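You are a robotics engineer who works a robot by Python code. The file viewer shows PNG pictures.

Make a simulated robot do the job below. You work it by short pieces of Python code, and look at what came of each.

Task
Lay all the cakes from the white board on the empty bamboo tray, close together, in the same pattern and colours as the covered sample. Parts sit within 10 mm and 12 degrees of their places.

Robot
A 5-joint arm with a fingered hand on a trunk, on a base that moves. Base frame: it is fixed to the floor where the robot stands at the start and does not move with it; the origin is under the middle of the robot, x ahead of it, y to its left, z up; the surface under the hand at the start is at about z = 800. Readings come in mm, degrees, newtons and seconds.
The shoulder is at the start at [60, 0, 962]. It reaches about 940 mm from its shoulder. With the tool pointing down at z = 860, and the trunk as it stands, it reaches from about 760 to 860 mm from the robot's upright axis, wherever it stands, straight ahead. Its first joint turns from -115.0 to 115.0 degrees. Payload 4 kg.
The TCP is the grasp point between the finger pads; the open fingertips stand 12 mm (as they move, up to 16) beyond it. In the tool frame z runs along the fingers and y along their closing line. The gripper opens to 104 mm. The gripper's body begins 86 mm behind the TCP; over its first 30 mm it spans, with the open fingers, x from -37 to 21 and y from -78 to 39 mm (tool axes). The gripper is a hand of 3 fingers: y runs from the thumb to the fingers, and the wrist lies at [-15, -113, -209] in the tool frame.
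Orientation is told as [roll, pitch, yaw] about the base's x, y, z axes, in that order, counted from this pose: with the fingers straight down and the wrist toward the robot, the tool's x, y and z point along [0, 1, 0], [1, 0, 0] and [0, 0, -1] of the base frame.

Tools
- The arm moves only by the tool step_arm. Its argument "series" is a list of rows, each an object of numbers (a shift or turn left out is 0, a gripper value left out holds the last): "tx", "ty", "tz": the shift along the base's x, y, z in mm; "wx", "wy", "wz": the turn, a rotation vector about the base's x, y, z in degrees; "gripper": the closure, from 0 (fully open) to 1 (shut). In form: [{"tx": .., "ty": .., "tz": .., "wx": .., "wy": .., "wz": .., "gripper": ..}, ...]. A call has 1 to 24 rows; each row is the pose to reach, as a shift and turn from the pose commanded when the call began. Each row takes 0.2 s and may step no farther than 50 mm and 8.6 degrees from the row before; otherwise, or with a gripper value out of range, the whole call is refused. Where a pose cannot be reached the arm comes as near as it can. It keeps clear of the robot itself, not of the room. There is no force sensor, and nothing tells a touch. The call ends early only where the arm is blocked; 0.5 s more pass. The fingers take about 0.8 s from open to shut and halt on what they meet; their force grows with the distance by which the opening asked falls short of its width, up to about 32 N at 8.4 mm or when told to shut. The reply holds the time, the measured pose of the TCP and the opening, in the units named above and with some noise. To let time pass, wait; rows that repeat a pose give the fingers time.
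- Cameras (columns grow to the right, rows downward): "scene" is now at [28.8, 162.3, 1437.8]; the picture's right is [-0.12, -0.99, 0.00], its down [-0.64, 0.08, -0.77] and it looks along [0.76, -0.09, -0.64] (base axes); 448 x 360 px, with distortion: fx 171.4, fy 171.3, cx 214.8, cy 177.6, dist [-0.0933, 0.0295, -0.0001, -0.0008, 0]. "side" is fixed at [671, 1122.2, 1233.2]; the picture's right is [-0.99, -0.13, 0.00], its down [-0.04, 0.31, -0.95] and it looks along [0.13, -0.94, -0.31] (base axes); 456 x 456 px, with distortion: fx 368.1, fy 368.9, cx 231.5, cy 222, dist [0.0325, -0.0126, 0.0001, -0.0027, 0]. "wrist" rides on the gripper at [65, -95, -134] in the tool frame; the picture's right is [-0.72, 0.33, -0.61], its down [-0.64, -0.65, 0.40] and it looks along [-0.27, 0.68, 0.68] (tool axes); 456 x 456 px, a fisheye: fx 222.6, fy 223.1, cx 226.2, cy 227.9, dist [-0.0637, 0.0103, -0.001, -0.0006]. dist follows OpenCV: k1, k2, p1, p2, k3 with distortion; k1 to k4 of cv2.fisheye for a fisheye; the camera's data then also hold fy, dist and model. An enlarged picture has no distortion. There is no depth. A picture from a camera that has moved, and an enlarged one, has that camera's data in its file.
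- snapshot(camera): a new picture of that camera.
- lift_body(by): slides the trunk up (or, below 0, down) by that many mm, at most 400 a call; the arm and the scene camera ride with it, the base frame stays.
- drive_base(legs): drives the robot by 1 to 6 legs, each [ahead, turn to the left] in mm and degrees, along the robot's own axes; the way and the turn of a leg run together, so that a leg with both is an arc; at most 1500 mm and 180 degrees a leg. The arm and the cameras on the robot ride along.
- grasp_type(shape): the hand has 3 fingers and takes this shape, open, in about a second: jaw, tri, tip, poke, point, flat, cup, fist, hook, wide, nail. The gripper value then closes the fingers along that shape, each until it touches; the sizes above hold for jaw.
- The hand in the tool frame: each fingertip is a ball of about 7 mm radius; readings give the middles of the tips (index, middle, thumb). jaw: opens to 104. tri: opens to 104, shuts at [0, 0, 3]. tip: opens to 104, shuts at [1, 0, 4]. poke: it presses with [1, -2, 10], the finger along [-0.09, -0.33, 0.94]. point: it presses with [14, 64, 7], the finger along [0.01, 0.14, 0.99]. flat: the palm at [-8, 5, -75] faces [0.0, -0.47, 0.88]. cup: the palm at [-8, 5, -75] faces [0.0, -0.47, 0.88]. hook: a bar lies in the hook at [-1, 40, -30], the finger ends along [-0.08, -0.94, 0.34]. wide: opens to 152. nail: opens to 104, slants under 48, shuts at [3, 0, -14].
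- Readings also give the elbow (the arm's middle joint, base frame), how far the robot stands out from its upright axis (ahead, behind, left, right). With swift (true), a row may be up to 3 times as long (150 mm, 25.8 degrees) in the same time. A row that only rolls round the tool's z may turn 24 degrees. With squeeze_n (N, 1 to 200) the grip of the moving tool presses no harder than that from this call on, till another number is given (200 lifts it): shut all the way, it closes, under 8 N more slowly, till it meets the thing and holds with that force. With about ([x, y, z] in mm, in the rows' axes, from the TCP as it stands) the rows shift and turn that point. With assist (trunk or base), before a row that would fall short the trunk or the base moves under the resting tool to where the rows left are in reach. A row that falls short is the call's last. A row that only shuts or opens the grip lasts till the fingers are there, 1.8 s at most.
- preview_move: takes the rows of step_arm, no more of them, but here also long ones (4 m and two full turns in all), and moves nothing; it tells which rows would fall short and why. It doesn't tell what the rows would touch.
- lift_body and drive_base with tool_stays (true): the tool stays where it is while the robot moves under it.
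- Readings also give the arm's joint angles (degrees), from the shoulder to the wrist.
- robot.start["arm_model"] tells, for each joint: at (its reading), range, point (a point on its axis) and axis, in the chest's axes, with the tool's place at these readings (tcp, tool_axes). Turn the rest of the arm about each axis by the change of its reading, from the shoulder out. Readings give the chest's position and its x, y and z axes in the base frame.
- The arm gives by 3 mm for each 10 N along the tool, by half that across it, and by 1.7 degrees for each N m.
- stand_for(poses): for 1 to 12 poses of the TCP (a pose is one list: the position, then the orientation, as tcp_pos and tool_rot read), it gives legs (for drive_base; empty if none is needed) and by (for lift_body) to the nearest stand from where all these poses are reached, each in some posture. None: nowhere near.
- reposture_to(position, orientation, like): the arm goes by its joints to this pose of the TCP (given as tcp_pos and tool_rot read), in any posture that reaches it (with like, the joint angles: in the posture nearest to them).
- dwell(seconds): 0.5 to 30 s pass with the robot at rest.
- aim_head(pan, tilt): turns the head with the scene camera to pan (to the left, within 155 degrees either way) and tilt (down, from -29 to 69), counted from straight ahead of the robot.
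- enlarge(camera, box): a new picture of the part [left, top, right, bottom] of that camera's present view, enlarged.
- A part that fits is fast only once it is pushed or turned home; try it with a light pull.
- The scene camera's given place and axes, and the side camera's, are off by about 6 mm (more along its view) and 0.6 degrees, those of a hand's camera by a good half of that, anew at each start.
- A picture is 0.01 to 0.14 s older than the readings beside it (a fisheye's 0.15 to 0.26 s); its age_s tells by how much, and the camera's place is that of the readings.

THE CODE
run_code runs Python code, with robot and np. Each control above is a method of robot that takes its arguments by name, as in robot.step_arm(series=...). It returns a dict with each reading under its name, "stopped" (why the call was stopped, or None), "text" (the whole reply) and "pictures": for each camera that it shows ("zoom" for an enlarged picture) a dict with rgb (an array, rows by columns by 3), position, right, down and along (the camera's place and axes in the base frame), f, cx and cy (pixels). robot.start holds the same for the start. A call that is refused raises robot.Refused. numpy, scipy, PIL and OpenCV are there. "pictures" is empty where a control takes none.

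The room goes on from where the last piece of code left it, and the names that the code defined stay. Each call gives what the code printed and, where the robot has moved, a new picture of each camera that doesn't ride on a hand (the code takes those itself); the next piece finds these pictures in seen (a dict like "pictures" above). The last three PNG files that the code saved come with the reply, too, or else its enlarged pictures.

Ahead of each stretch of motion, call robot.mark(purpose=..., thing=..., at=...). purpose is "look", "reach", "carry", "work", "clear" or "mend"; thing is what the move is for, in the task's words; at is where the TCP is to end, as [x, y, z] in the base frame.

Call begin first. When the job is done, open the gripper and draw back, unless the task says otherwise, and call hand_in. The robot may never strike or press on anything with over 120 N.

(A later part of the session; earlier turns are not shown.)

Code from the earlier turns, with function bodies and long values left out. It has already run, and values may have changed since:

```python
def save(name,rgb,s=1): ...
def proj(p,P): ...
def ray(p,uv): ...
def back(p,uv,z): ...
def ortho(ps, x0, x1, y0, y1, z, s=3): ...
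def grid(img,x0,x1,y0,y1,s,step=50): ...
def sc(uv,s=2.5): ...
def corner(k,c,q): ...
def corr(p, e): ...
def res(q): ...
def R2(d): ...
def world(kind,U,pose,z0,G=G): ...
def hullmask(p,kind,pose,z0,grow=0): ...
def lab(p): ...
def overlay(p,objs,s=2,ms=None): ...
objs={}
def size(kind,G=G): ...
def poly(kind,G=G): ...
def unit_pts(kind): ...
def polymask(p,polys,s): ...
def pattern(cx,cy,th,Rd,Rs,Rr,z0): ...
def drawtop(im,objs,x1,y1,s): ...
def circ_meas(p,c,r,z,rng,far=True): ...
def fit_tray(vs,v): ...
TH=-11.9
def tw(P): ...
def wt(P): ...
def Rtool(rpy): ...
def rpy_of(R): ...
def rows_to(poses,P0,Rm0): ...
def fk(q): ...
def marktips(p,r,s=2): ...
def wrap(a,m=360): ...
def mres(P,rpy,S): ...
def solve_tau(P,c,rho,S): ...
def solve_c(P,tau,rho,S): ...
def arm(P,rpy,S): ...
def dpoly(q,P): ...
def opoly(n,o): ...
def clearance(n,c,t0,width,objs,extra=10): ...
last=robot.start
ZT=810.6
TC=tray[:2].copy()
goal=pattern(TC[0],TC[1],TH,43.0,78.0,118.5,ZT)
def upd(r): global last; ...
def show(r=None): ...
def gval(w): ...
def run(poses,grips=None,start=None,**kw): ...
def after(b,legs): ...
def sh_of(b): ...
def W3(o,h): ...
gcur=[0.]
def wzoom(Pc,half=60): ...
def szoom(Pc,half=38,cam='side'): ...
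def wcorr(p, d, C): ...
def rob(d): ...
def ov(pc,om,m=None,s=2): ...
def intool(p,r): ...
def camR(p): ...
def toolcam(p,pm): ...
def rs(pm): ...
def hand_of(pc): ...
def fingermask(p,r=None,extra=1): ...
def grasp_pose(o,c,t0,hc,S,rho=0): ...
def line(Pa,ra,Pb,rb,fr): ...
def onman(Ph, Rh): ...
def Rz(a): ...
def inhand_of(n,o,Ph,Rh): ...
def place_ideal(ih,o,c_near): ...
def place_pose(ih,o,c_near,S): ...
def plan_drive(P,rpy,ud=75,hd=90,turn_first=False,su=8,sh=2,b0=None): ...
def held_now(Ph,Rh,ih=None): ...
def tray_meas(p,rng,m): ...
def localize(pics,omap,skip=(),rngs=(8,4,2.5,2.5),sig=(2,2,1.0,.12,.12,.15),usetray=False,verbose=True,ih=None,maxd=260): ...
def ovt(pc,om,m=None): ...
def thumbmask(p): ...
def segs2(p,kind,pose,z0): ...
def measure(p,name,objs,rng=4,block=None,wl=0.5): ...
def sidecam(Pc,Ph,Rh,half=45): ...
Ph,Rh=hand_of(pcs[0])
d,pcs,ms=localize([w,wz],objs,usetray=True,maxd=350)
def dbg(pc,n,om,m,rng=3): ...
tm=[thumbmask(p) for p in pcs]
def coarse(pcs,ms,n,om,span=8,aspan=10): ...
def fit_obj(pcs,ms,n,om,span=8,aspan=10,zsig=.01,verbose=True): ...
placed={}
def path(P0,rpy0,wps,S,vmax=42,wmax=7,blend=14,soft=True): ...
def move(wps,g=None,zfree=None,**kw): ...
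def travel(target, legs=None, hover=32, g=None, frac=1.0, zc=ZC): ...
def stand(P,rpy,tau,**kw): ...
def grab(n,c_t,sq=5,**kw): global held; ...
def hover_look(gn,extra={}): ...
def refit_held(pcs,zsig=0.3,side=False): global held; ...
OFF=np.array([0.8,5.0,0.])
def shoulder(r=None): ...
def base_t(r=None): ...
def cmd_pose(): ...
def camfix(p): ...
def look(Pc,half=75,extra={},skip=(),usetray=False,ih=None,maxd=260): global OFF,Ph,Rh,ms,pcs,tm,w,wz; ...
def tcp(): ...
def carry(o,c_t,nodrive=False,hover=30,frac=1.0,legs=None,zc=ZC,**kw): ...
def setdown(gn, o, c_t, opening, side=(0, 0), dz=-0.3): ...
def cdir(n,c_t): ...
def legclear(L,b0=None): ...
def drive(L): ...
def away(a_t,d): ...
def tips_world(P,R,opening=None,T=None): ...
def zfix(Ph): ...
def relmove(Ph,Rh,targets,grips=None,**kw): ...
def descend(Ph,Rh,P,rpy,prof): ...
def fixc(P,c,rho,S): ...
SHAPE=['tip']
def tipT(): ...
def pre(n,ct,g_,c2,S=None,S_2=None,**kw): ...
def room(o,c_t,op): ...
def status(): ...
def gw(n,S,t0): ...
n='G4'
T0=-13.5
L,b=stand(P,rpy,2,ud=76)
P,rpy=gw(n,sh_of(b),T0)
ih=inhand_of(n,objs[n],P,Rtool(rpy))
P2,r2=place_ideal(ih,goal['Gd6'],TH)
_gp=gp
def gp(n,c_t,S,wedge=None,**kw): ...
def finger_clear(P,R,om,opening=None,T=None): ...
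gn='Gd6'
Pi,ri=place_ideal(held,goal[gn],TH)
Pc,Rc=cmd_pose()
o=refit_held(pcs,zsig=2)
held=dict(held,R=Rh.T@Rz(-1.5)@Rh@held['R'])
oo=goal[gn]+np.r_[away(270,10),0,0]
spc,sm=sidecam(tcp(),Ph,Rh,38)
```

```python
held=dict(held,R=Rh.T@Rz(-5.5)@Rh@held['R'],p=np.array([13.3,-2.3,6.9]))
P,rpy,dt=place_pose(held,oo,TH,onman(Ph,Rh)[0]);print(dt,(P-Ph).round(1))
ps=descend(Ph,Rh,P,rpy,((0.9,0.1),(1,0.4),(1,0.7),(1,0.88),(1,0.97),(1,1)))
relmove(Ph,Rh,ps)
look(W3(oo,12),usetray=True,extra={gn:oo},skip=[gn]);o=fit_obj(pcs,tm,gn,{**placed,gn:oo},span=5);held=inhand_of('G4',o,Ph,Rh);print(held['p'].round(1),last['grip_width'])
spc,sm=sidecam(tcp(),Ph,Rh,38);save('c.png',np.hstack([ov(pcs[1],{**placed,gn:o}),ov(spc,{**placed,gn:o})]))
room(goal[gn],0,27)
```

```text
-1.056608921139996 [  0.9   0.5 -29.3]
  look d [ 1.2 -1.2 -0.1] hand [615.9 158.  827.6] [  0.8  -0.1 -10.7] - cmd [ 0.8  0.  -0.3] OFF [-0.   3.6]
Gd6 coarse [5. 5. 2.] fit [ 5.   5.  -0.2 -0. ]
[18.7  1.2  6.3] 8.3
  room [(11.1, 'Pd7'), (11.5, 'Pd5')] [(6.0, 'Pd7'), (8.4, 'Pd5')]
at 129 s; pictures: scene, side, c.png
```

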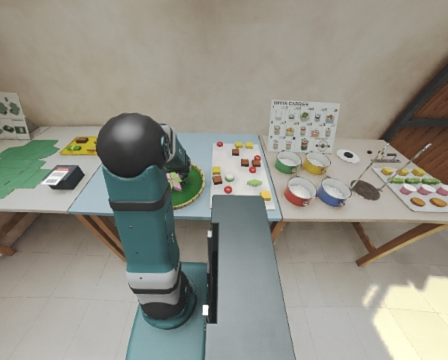

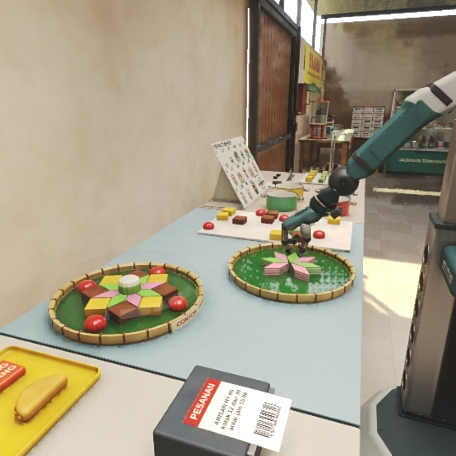

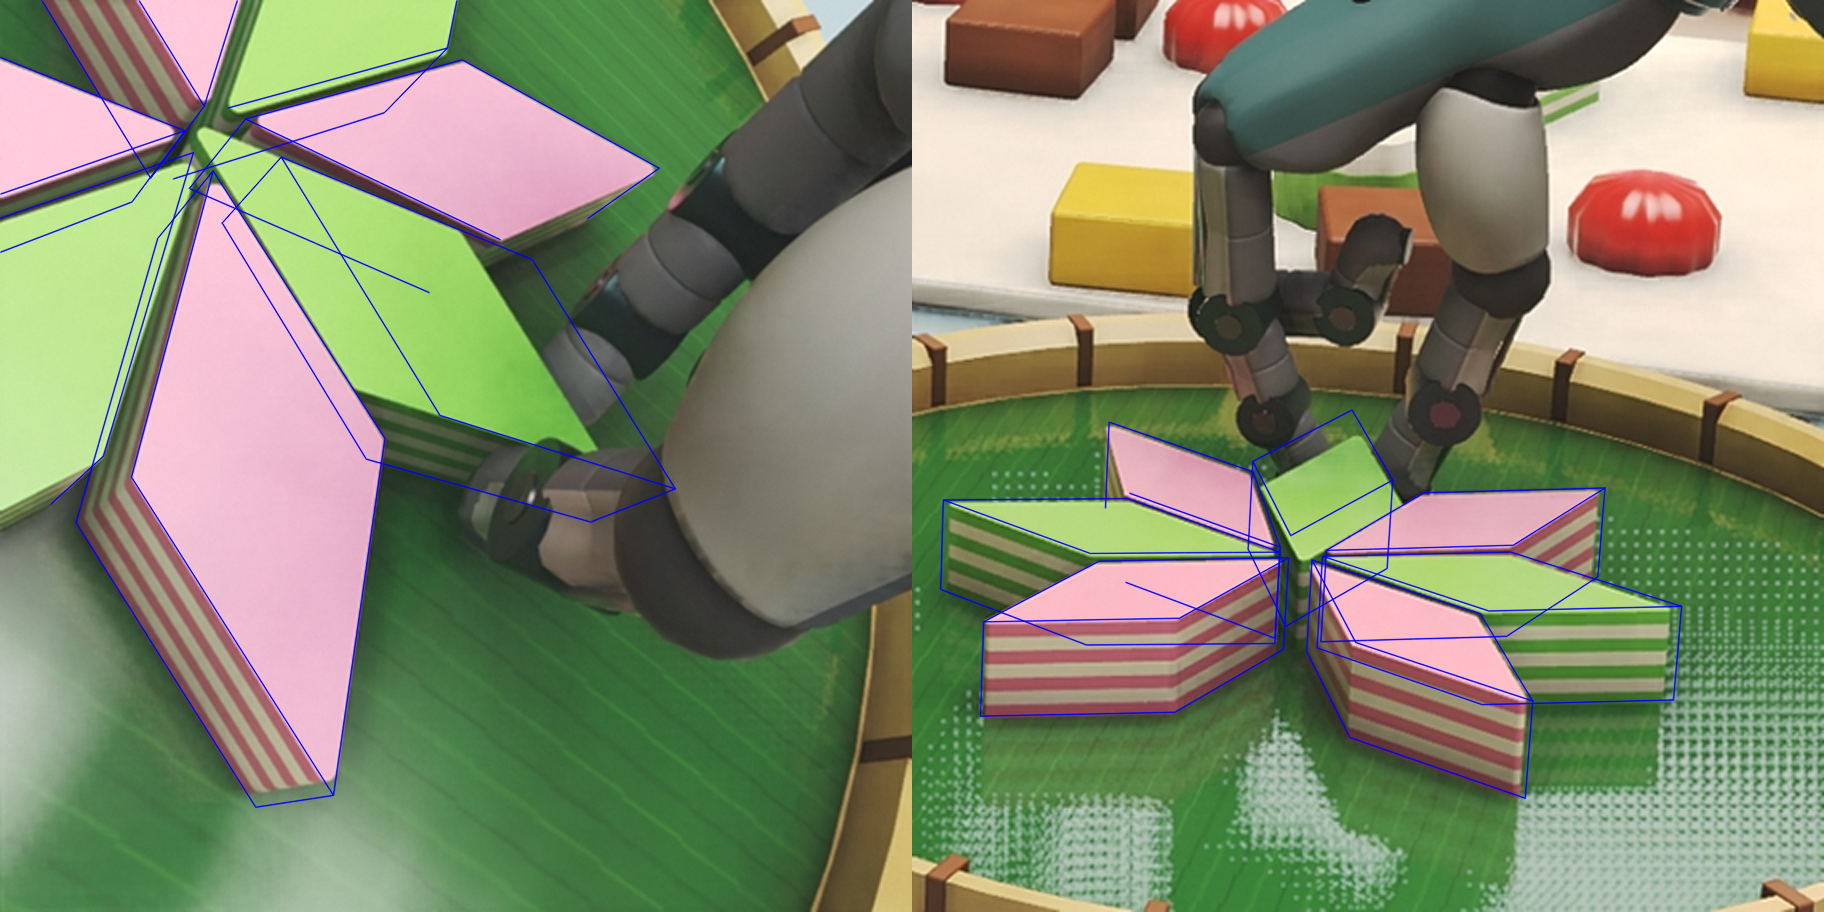

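```python
o=fit_obj(pcs,tm,gn,{**placed,gn:goal[gn]+np.r_[away(90,5),0,0]},span=7);print('Gd6 from goal (table)',tw(o-goal[gn] if False else (o-goal[gn])[:2]).round(1),(o-goal[gn])[2])
om={**placed,gn:o}
for k in placed: fit_obj(pcs+[spc],ms+[sm],k,om,span=3,aspan=4)
print(last['fingertips'])
save('c.png',np.hstack([ov(pcs[1],om),ov(spc,om)]))
```

```text
Gd6 coarse [-1.  3.  0.] fit [-0.4  3.2 -0.1  0. ]
Gd6 from goal (table) [[-1.1  8. ]] -0.14010714380748368
Gd4 coarse [ 1.  1. -2.] fit [ 0.6  0.4 -2.7 -0. ]
Gd0 coarse [-1.  1.  2.] fit [ 0.6  0.7 -0.4 -0. ]
Pd3 coarse [1. 1. 0.] fit [ 0.5  1.1  0.4 -0. ]
Pd5 coarse [0. 1. 0.] fit [0.8 1.4 0.1 0. ]
Pd7 coarse [0. 2. 0.] fit [ 0.6 -0.7 -0.9 -0. ]
Pd1 coarse [1. 2. 0.] fit [ 0.3  0.5 -0.1 -0. ]
[[0.9, 7.8, 4.1], [-9.2, -3.2, -50.7], [0.2, -11.8, 2.2]]
at 129 s; pictures: c.png
```

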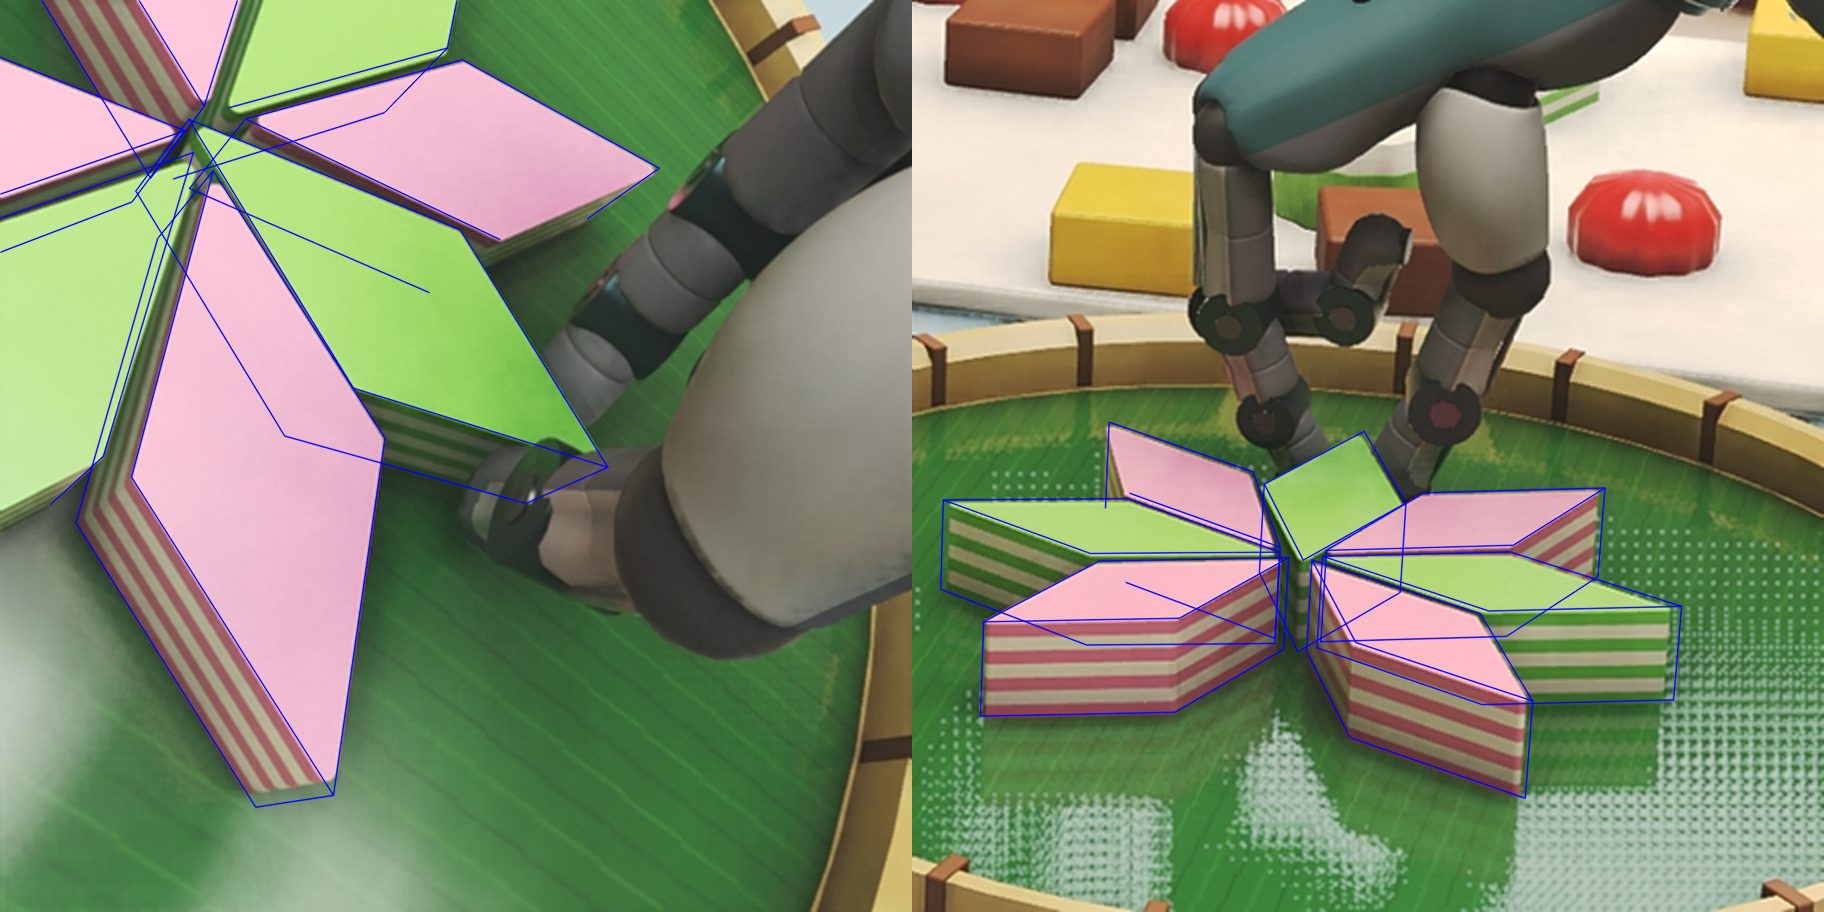

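```python
held=inhand_of('G4',o,Ph,Rh)
P,rpy,dt=place_pose(held,goal[gn]+np.r_[away(90,0.7),0,0],TH,onman(Ph,Rh)[0]);print(dt,(P-Ph).round(1))
robot.mark(purpose='mend',thing='green diamond cake, slid 8 mm too deep',at=(P-OFF).round().tolist())
P[2]=zfix(Ph)[2]
ps=descend(Ph,Rh,P,rpy,((0.3,1),(0.7,1),(0.95,1),(1,1)))
relmove(Ph,Rh,ps)
look(W3(goal[gn],12),usetray=True,extra={gn:goal[gn]},skip=[gn]);o=fit_obj(pcs,tm,gn,{**placed,gn:goal[gn]},span=10);print(last['grip_width'],tw((o-goal[gn])[:2]).round(1))
save('c.png',ov(pcs[1],{**placed,gn:o}))
```

```text
-0.6801115653127452 [-0.4 -7.3  0.4]
  look d [ 1.4  0.5 -1.5] hand [616.2 152.2 827.8] [  0.3  -0.1 -10.7] - cmd [0.2 1.5 0.2] OFF [0.2 5.2]
Gd6 coarse [0. 3. 4.] fit [ 0.3  3.3  3.9 -0. ]
8.0 [[-0.4  3.3]]
at 130 s; pictures: scene, side, c.png
```

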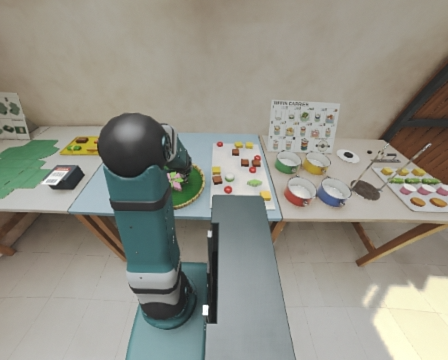

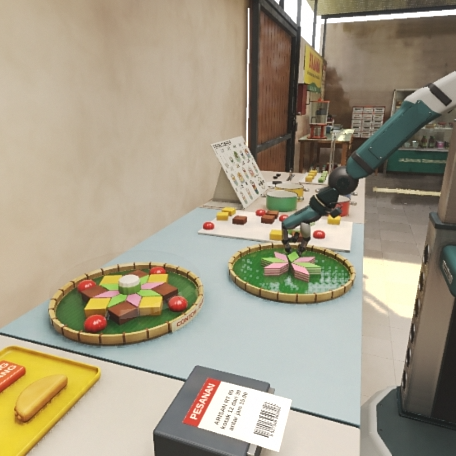

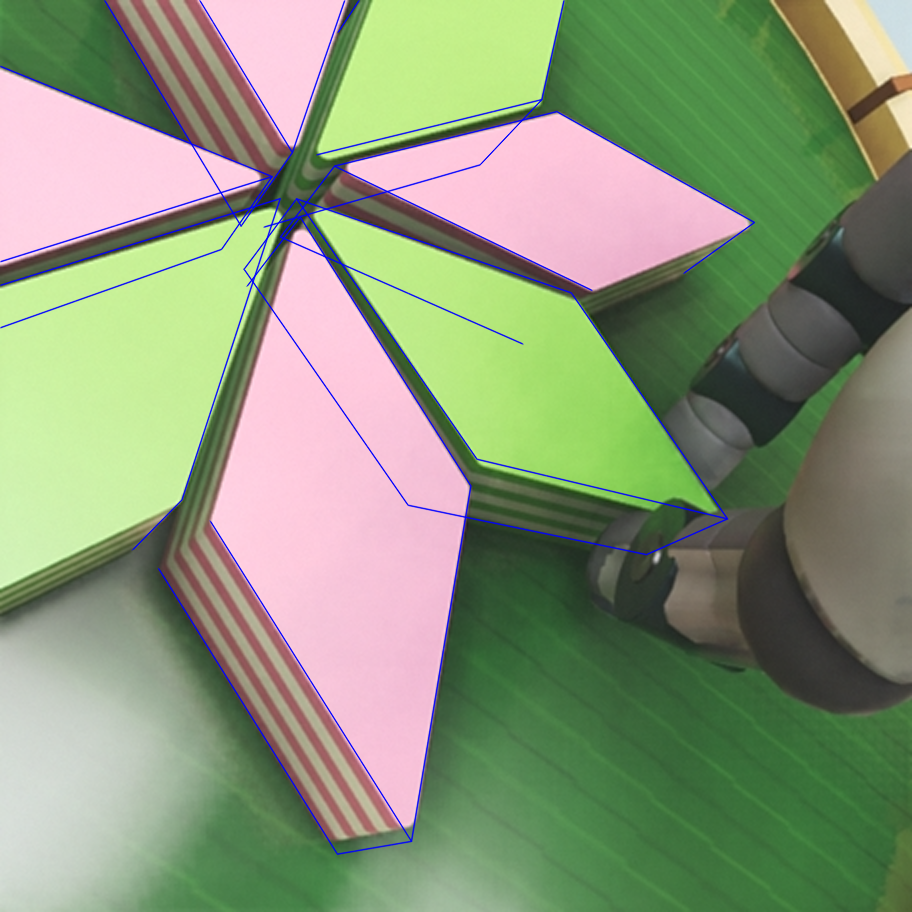

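```python
robot.mark(purpose='clear',thing='green diamond cake',at=(tcp()-OFF+[0,0,55]).round().tolist())
upd(robot.step_arm(series=[dict(gripper=gval(24))]));gcur[0]=gval(24)
look(W3(goal[gn],12),usetray=True,extra={gn:o},skip=[gn]);placed[gn]=fit_obj(pcs,tm,gn,{**placed,gn:o},span=5);status()
n='G3';T0=12.0
P,rpy=gw(n,sh_of([76,-150,90]),T0);L,b=stand(P,rpy,2.5,ud=76)
P,rpy=gw(n,sh_of(b),T0);ih=inhand_of(n,objs[n],P,Rtool(rpy));P2,r2=place_ideal(ih,goal['Gd2'],TH)
print('pick room',finger_clear(P,Rtool(rpy),{k:v for k,v in objs.items() if k!=n},36,tipT()),'place room',finger_clear(P2,Rtool(r2),placed,21,tipT()),finger_clear(P2,Rtool(r2),placed,28,tipT()))
robot.mark(purpose='reach',thing='green diamond cake on the white board',at=(P-OFF).round().tolist())
travel(lambda S:gw(n,S,T0),L,g=gval(36),frac=0)
grab(n,0,sq=5,wedge=T0)
held0=dict(held)
gn='Gd2';oo=goal[gn]+np.r_[away(90,7),0,0]
carry(oo,0,ud=78,hd=88.5)
held=held0;room(goal[gn],0,28)
spc,sm=sidecam(tcp(),Ph,Rh,38);save('c.png',np.hstack([ov(pcs[1],{**placed,'G3':held_now(Ph,Rh)}),ov(spc,{**placed,'G3':held_now(Ph,Rh)})]))
```

```text
look d [ 0.9 -2.4 -1.3] hand [615.9 150.8 828. ] [  0.3  -0.1 -10.7] - cmd [ 0.2 -1.8  0.1] OFF [0.4 3.4]
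Gd6 coarse [-1. -3. -2.] fit [-0.7 -2.1 -1.7  0. ]
{'Gd4': [-0.0, 0.2, -0.1], 'Gd0': [-0.0, -0.4, -2.2], 'Pd3': [0.0, -0.7, 0.6], 'Pd5': [-1.3, -0.3, 0.9], 'Pd7': [0.4, -0.0, -3.2], 'Pd1': [-0.7, 0.1, -0.4], 'Gd6': [-0.4, 1.2, 2.2]}
plan [[-334.7, 0.7]] -> [  75.  -150.5   90.2] q1 87.2 wrist dist 386
pick room [(39.2, 'R3'), (29.2, 'Y4')] place room [(4.6, 'Pd1'), (4.0, 'Pd3')] [(3.3, 'Pd1'), (2.7, 'Pd3')]
  hand before the drive (table) [572. 275.]
  clear of the table legs by 31
drove [[-334.7, 0.7]] -> [  74.7 -151.1   90.2] t 134.3
  target [ 544.5 -162.7  829.8] [  2.5   0.  -12.2] wrist [ -9. 387.]
  look d [ 0.  -0.9 -0.7] hand [ 543.8 -163.9  862.2] [  2.6   0.1 -12.3] - cmd [-0.8 -1.6 -0. ] OFF [-0.4  1.8]
G3 coarse [-1.  0.  0.] fit [-0.2 -0.7 -0.1  0. ]
  off 0.5 corr [  0.5   0.4 -32.3] [  2.7   0.  -12.3]
  width 15.1 [[-0.6, 14.2, 5.1], [-8.3, -3.9, -51.9], [-0.3, -18.4, 3.1]]
  look d [ 2.  -1.1 -0.7] hand [ 544.8 -163.1  829.3] [  2.6   0.2 -12.3] - cmd [ 0.5  0.4 -0.2] OFF [0.1 2.2]
  hand-plan [ 0.5  0.4 -0.5]
G3 coarse [-3.  3.  0.] fit [-2.2  1.5  1.7  0. ]
  in hand [-11.6  -2.8   6.2]
plan [[467.9, -1.5]] -> [ 78.9 315.7  88.7] q1 87.0 wrist dist 384
  hand before the drive (table) [563. -47.]
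  clear of the table legs by 31
drove [[467.9, -1.5]] -> [ 79.9 303.1  88.6] t 142.0
  target [642.1 282.2 828.5] [  3.6   0.2 -13.6] wrist [ -9. 383.]
  look d [ 0.5 -0.6  2.7] hand [642.2 284.2 861.3] [  3.8   0.2 -13.7] - cmd [-0.   1.6  2.7] OFF [0.1 3.8]
G3 coarse [-1. -2. -4.] fit [-0.5 -1.6 -3.5  0. ]
  tilt change -1.3 corr [ -0.3   0.2 -33.4]
  room [(3.5, 'Pd1'), (4.7, 'Pd3')] [(1.5, 'Pd1'), (3.3, 'Pd3')]
at 143 s; pictures: scene, side, a.png, b.png, c.png
```

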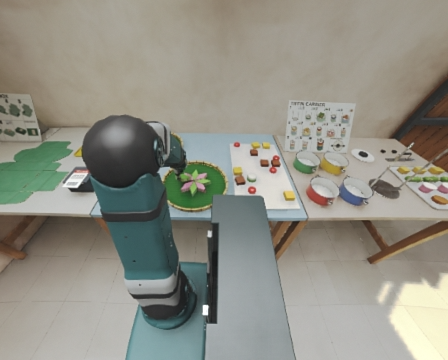

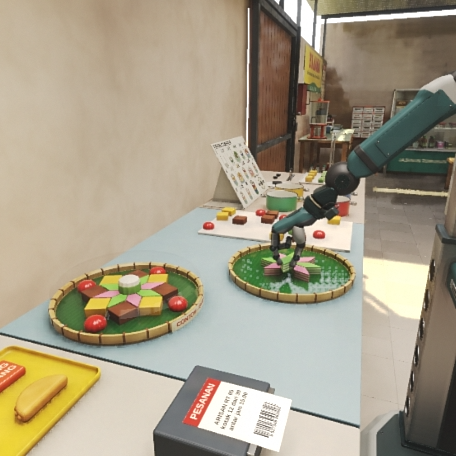

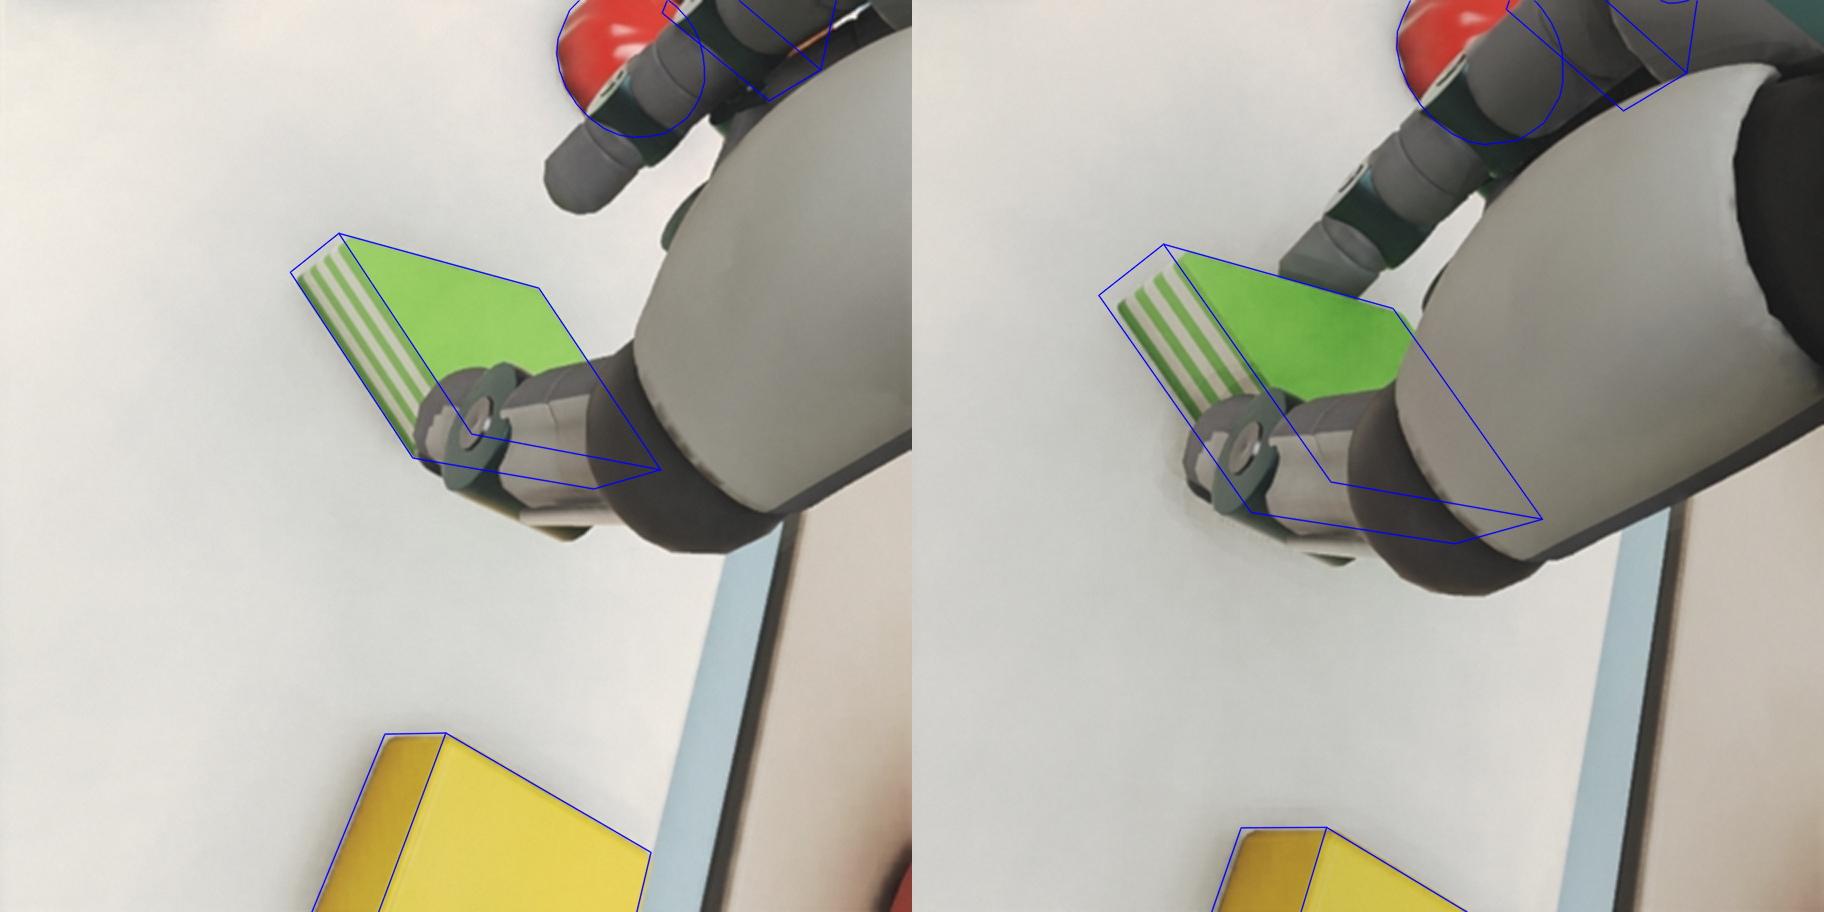

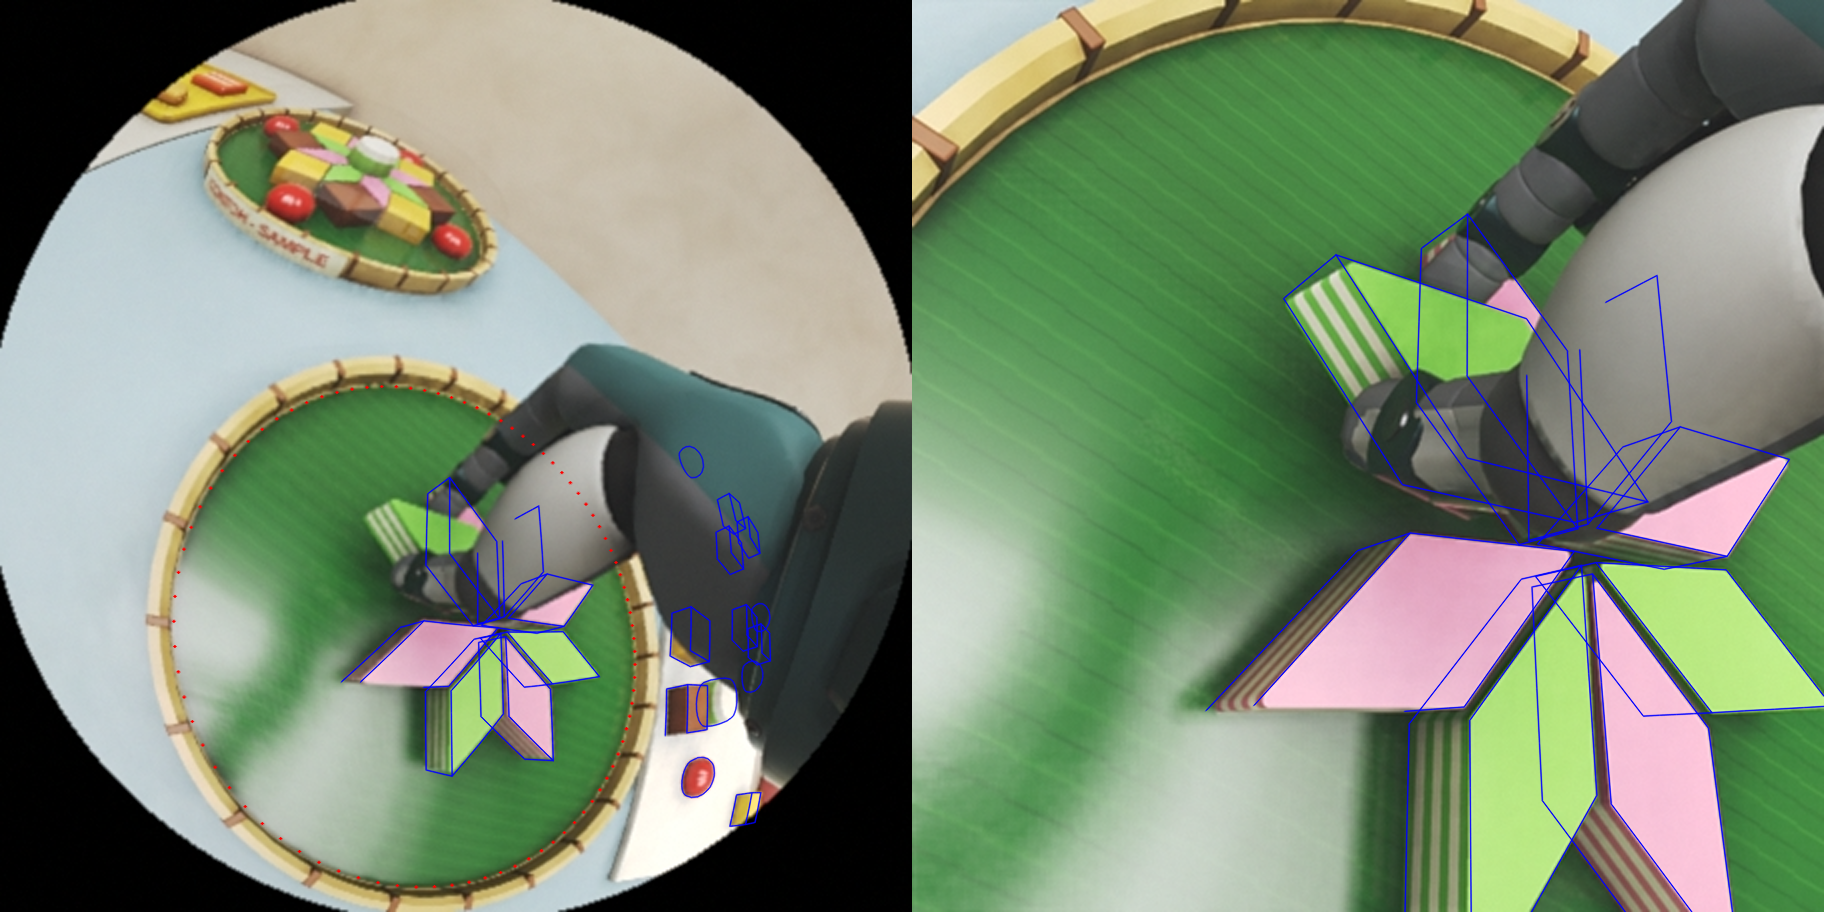

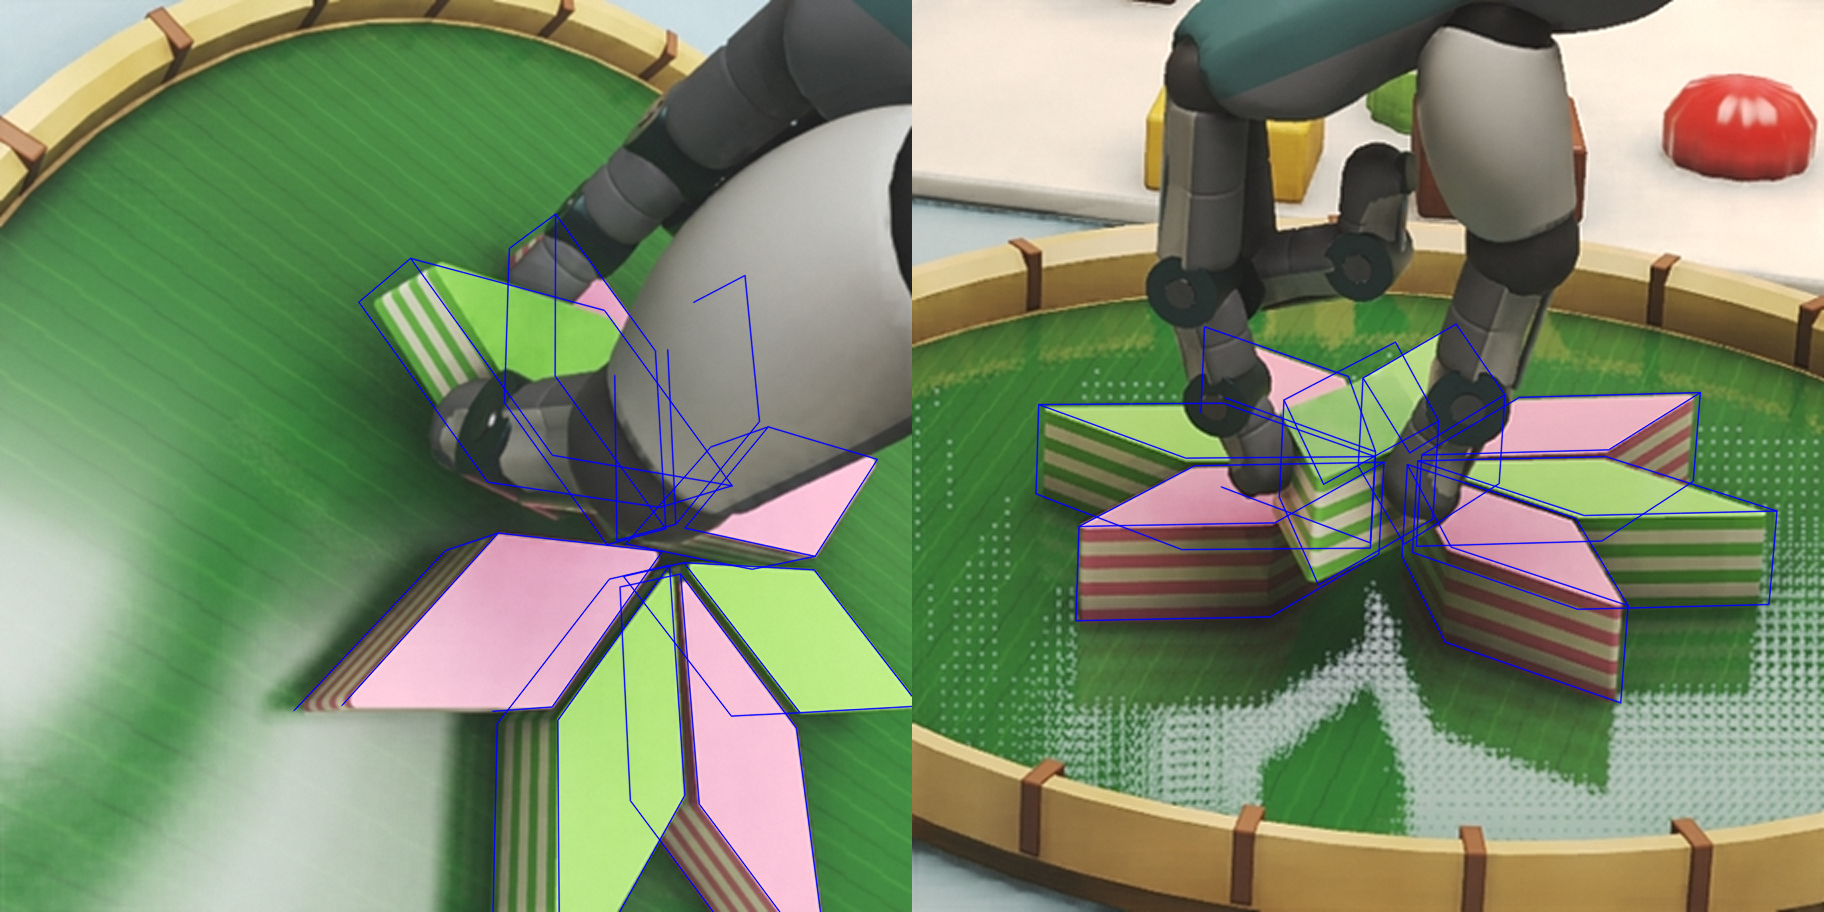

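```python
held=dict(held0,p=np.array([-13.7,-2.0,6.3]),R=Rh.T@Rz(-1.0)@Rh@held0['R'])
o1=goal[gn]+np.r_[away(90,0.5),0,0];S2=onman(Ph,Rh)[0]
P,rpy,dt=place_pose(held,o1,TH,S2);room(o1,0,26);sd=np.r_[away(90,6.5),0];z0=zfix(Ph)[2]
ps=[fixc(np.r_[(P+sd*f)[:2],z],rpy[2],rpy[1],S2) for f,z in((1,z0-3),(1,z0-13),(1,P[2]+9),(0.8,P[2]+4.5),(0.3,P[2]+3.3),(0,P[2]+2.6),(0,P[2]+2.2))]
relmove(Ph,Rh,ps+[ps[-1]],[None]*7+[gval(26)]);gcur[0]=gval(26)
look(W3(o1,12),usetray=True,extra={gn:o1},skip=[gn]);spc,sm=sidecam(np.r_[TC,ZT+10],Ph,Rh,38)
placed[gn]=fit_obj(pcs+[spc],tm+[sm],gn,{**placed,gn:o1},span=8);status()
save('c.png',np.hstack([ov(pcs[1],placed),ov(spc,placed)]))
```

```text
room [(6.8, 'Pd1'), (6.4, 'Pd3')] [(5.2, 'Pd1'), (5.5, 'Pd3')]
  look d [ 0.6 -1.6 -0.6] hand [639.9 278.4 831. ] [  2.3   0.3 -12.4] - cmd [-0.7 -0.1  0.2] OFF [-0.6  3.7]
Gd2 coarse [0. 1. 2.] fit [-0.4 -0.1  1.3 -0. ]
{'Gd4': [-0.0, 0.2, -0.1], 'Gd0': [-0.0, -0.4, -2.2], 'Pd3': [0.0, -0.7, 0.6], 'Pd5': [-1.3, -0.3, 0.9], 'Pd7': [0.4, -0.0, -3.2], 'Pd1': [-0.7, 0.1, -0.4], 'Gd6': [-0.4, 1.2, 2.2], 'Gd2': [-0.3, 0.4, 1.3]}
at 146 s; pictures: scene, side, c.png
```

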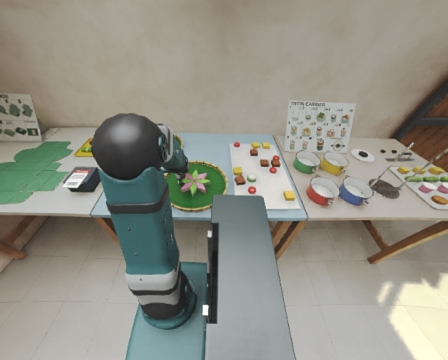

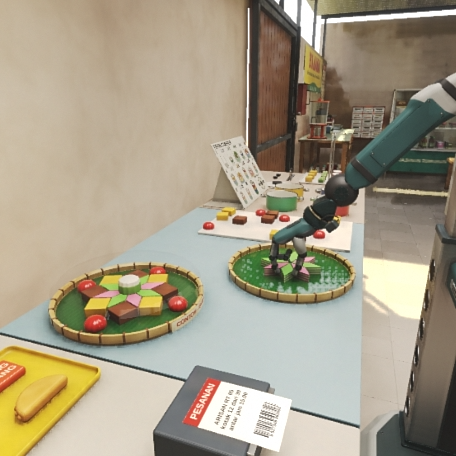

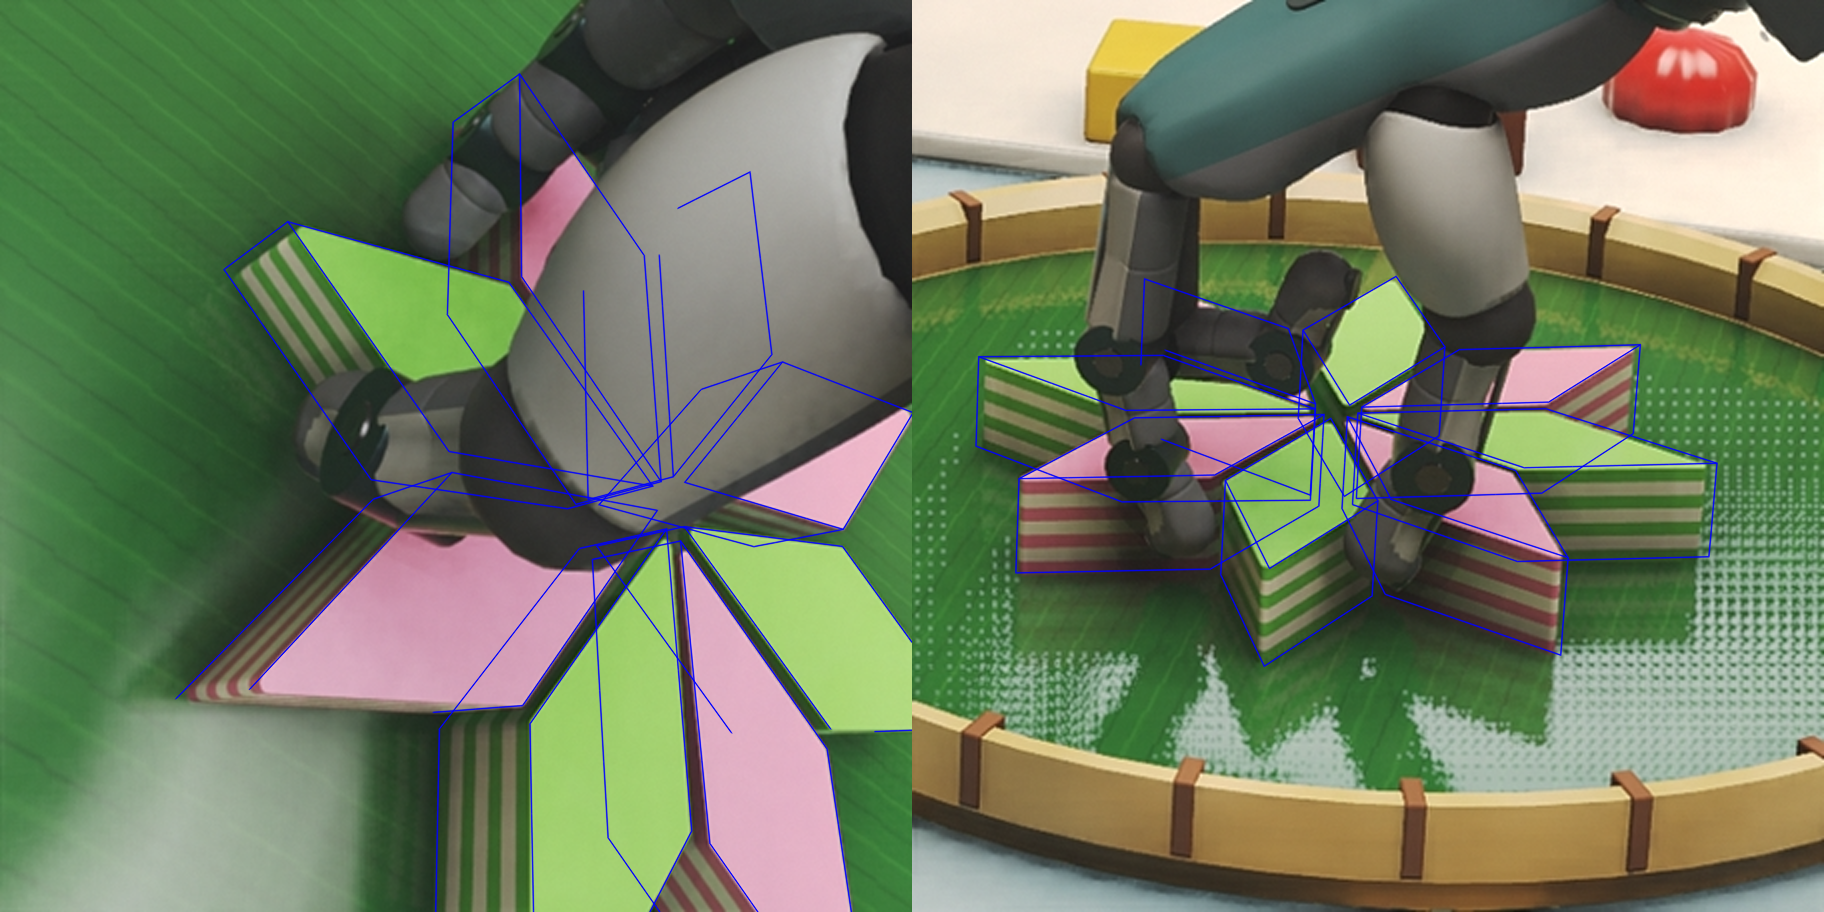

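```python
b_now=base_t()
ST=[b_now]+[np.array([77,w_,88.5]) for w_ in np.arange(-420,461,20)]+[np.array([80,w_,55.]) for w_ in np.arange(-200,361,40)]
SS=[sh_of(b) for b in ST];NS=len(ST)
DC=np.array([[0 if i==j else 1+abs(a[1]-b[1])/800+(0.5 if abs(a[2]-b[2])>10 else 0)+(1 if a[2]<60 and b[2]<60 else 0) for j,b in enumerate(ST)] for i,a in enumerate(ST)])
def taus(xy,c,z=828):
    out=np.full(NS,np.nan);P=np.r_[xy,z]
    for i,S in enumerate(SS):
        try: t=solve_tau(P,c,0,S)
        except Exception: continue
        psi,dist=arm(P,[t,0,c],S);q1=ST[i][2]+TH-psi
        if abs(t)<=24 and 285<dist<682 and q1<110.5: out[i]=t
    return out
def sq_opts(k):
    a=22.5+45*k;out=[]
    for d_ in(a+45,a-45):
        c=wrap(d_,180)
        if c>-60: out.append((c,d_%360))
    return out
OFFS=21.
opts=[]  # (source,target,c2,offset direction,feasible matrix)
for n in objs:
    if n[0] in 'YB':
        t1=taus(objs[n][:2],cdir(n,0))
        for k in range(8):
            gk_=n[0]+'s%d'%k
            if gk_ not in goal: continue
            for c2,d_ in sq_opts(k):
                t2=taus(goal[gk_][:2]+away(d_,OFFS),c2+TH);dd=abs(t1[:,None]-t2[None]);F=np.where(dd<=5,0.02*dd+0.01*np.maximum(abs(t1[:,None])-15,0),np.inf)
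                if np.isfinite(F).any(): opts.append((n,gk_,c2,d_,F,None))
    else:
        c1s=np.arange(-60,81,10);T1=np.array([taus(objs[n][:2],c+TH) for c in c1s])
        need={c:[m for m in objs if m!=n and min(x[0] for x in finger_clear(W3(objs[n],13),Rtool([0,0,c+TH]),{m:objs[m]},52 if n[0]=='R' else 58,tipT()))<2.5] for c in c1s}
        for gk_,c2s in([('Cc',range(-60,81,10))] if n[0]=='C' else [('Rr0',(64,72,80)),('Rr4',(64,72,80)),('Rr2',(-24,-12,0,12,24)),('Rr6',(-24,-12,0,12,24))]):
            T2=np.array([taus(goal[gk_][:2],c+TH) for c in c2s])
            for nd in set(tuple(v) for v in need.values()):
                idx=[i for i,c in enumerate(c1s) if tuple(need[c])==nd]
                dd=abs(T1[idx][:,None,:,None]-T2[None,:,None,:]);F=np.where(dd<=5,0.01*np.maximum(abs(T1[idx][:,None,:,None])-10,0)+0*dd,np.inf).min((0,1))
                if np.isfinite(F).any(): opts.append((n,gk_,None,None,F,nd))
need_sq={'B3':('R2','R3')}
conf={(0,337.5):'Rr0',(7,22.5):'Rr0',(3,202.5):'Rr4',(4,157.5):'Rr4',(2,67.5):'Rr2',(6,247.5):'Rr6'}
beam={(frozenset(),frozenset()):(np.where(np.arange(NS)==0,0,np.inf),[[] for _ in range(NS)])}
for step in range(len(objs)):
    new={}
    for (sd_,td_),(cv,hs) in beam.items():
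        M1=cv[:,None]+DC;c1=M1.min(0);a1=M1.argmin(0)
        for n,g_,c2,d_,F,nd in opts:
            if n in sd_ or g_ in td_ or any(m not in sd_ for m in (nd or need_sq.get(n,()))): continue
            if n[0]=='C' and step<len(objs)-1: continue
            if d_ is not None and conf.get((int(g_[2]),d_)) in td_: continue
            M2=c1[:,None]+DC+F;c_=M2.min(0);a2=M2.argmin(0);key=(sd_|{n},td_|{g_})
            if key not in new: new[key]=(np.full(NS,np.inf),[None]*NS)
            for j in np.nonzero(c_<new[key][0])[0]: new[key][0][j]=c_[j];new[key][1][j]=hs[a1[a2[j]]]+[(n,g_,c2,d_,a2[j],j)]
    est={'Y':1.8,'B':2.6,'R':0.6,'C':0}
    beam=dict(sorted(new.items(),key=lambda kv:kv[1][0].min()+sum(est[m[0]] for m in objs if m not in kv[0][0])+1.5*sum(g not in kv[0][1] for g in('Rr0','Rr4')))[:500])
cv,hs=list(beam.values())[0];PLAN=hs[cv.argmin()];print(cv.min())
for n,g_,c2,d_,i,j in PLAN: print(n,g_,c2,d_,ST[i].round(),ST[j].round())
```

```text
Traceback (most recent call last):
  File "code47", line 56, in <module>
    cv,hs=list(beam.values())[0];PLAN=hs[cv.argmin()];print(cv.min())
          ~~~~~~~~~~~~~~~~~~~^^^
IndexError: list index out of range
at 146 s; pictures: none, as the robot has not moved
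```

```python
print(step)
for n in objs: print(n,[(g_,c2,nd) for m,g_,c2,d_,F,nd in opts if m==n][:14])
```

```text
12
Y1 [('Ys1', 22.5, None), ('Ys3', 22.5, None), ('Ys5', 22.5, None), ('Ys7', 22.5, None)]
Y2 [('Ys1', 22.5, None), ('Ys3', 22.5, None), ('Ys5', 22.5, None), ('Ys7', 22.5, None)]
B1 [('Bs0', 67.5, None), ('Bs0', -22.5, None), ('Bs2', -22.5, None), ('Bs2', 67.5, None), ('Bs4', 67.5, None), ('Bs4', -22.5, None), ('Bs6', -22.5, None), ('Bs6', 67.5, None)]
B2 [('Bs0', 67.5, None), ('Bs0', -22.5, None), ('Bs2', -22.5, None), ('Bs2', 67.5, None), ('Bs4', 67.5, None), ('Bs4', -22.5, None), ('Bs6', -22.5, None), ('Bs6', 67.5, None)]
B3 [('Bs0', 67.5, None), ('Bs0', -22.5, None), ('Bs2', -22.5, None), ('Bs2', 67.5, None), ('Bs4', 67.5, None), ('Bs4', -22.5, None), ('Bs6', -22.5, None), ('Bs6', 67.5, None)]
Y3 [('Ys1', 22.5, None), ('Ys3', 22.5, None), ('Ys5', 22.5, None), ('Ys7', 22.5, None)]
B4 [('Bs0', 67.5, None), ('Bs0', -22.5, None), ('Bs2', -22.5, None), ('Bs2', 67.5, None), ('Bs4', 67.5, None), ('Bs4', -22.5, None), ('Bs6', -22.5, None), ('Bs6', 67.5, None)]
R1 [('Rr0', None, ()), ('Rr4', None, ()), ('Rr2', None, ()), ('Rr6', None, ())]
R2 [('Rr0', None, ()), ('Rr0', None, ('B3',)), ('Rr4', None, ()), ('Rr4', None, ('B3',)), ('Rr2', None, ()), ('Rr2', None, ('B3',)), ('Rr6', None, ()), ('Rr6', None, ('B3',))]
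R3 [('Rr0', None, ('B2',)), ('Rr0', None, ('B3',)), ('Rr4', None, ('B2',)), ('Rr4', None, ('B3',)), ('Rr2', None, ('B2',)), ('Rr2', None, ('B3',)), ('Rr6', None, ('B2',)), ('Rr6', None, ('B3',))]
R4 [('Rr0', None, ('B4',)), ('Rr0', None, ()), ('Rr4', None, ('B4',)), ('Rr4', None, ()), ('Rr2', None, ('B4',)), ('Rr2', None, ()), ('Rr6', None, ('B4',)), ('Rr6', None, ())]
C1 [('Cc', None, ('B4',)), ('Cc', None, ()), ('Cc', None, ('Y3',))]
Y4 [('Ys1', 22.5, None), ('Ys3', 22.5, None), ('Ys5', 22.5, None), ('Ys7', 22.5, None)]
at 146 s; pictures: none, as the robot has not moved
```

```python
beam={(frozenset(),frozenset()):(np.where(np.arange(NS)==0,0,np.inf),[[] for _ in range(NS)])}
for step in range(len(objs)):
    new={}
    for (sd_,td_),(cv,hs) in beam.items():
        M1=cv[:,None]+DC;c1=M1.min(0);a1=M1.argmin(0);M20=c1[:,None]+DC
        for n,g_,c2,d_,F,nd in opts:
            if n in sd_ or g_ in td_ or any(m not in sd_ for m in (nd or need_sq.get(n,()))): continue
            if n[0]=='C' and step<len(objs)-1: continue
            if (g_=='Rr0' and 'Ys7' not in td_) or (g_=='Rr4' and 'Ys3' not in td_): continue
            if d_ is not None and conf.get((int(g_[2]),d_)) in td_: continue
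            M2=M20+F;c_=M2.min(0);a2=M2.argmin(0);key=(sd_|{n},td_|{g_})
            if key not in new: new[key]=(np.full(NS,np.inf),[None]*NS)
            for j in np.nonzero(c_<new[key][0])[0]: new[key][0][j]=c_[j];new[key][1][j]=hs[a1[a2[j]]]+[(n,g_,c2,d_,a2[j],j)]
    est={'Y1':3,'Y2':2,'Y3':.5,'Y4':1.8,'B1':2,'B2':2,'B3':2,'B4':2,'R1':1.5}
    beam=dict(sorted(new.items(),key=lambda kv:kv[1][0].min()+sum(est.get(m,0.3) for m in objs if m not in kv[0][0])+0.8*sum(g not in kv[0][1] for g in('Rr0','Rr4')))[:400])
cv,hs=list(beam.values())[0];PLAN=hs[cv.argmin()];print(cv.min())
for n,g_,c2,d_,i,j in PLAN: print(n,g_,c2,d_,ST[i].round(),ST[j].round())
```

```text
10.972993718566588
B4 Bs2 67.5 67.5 [ 77. 160.  88.] [80.  0. 55.]
Y2 Ys7 22.5 22.5 [80.  0. 55.] [80.  0. 55.]
R1 Rr2 None None [80.  0. 55.] [80.  0. 55.]
Y1 Ys5 22.5 202.5 [80.  0. 55.] [ 77. 160.  88.]
B2 Bs0 67.5 67.5 [ 77. 160.  88.] [  77. -220.   88.]
R2 Rr0 None None [  77. -220.   88.] [  77. -220.   88.]
Y3 Ys1 22.5 22.5 [  77. -220.   88.] [  77. -220.   88.]
Y4 Ys3 22.5 202.5 [  77. -220.   88.] [77. 20. 88.]
R3 Rr4 None None [77. 20. 88.] [77. 20. 88.]
R4 Rr6 None None [77. 20. 88.] [77. 20. 88.]
B3 Bs4 67.5 247.5 [77. 20. 88.] [  77. -240.   88.]
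B1 Bs6 -22.5 337.5 [  77. -240.   88.] [ 77. 200.  88.]
C1 Cc None None [ 77. 200.  88.] [ 77. 200.  88.]
at 146 s; pictures: none, as the robot has not moved
```

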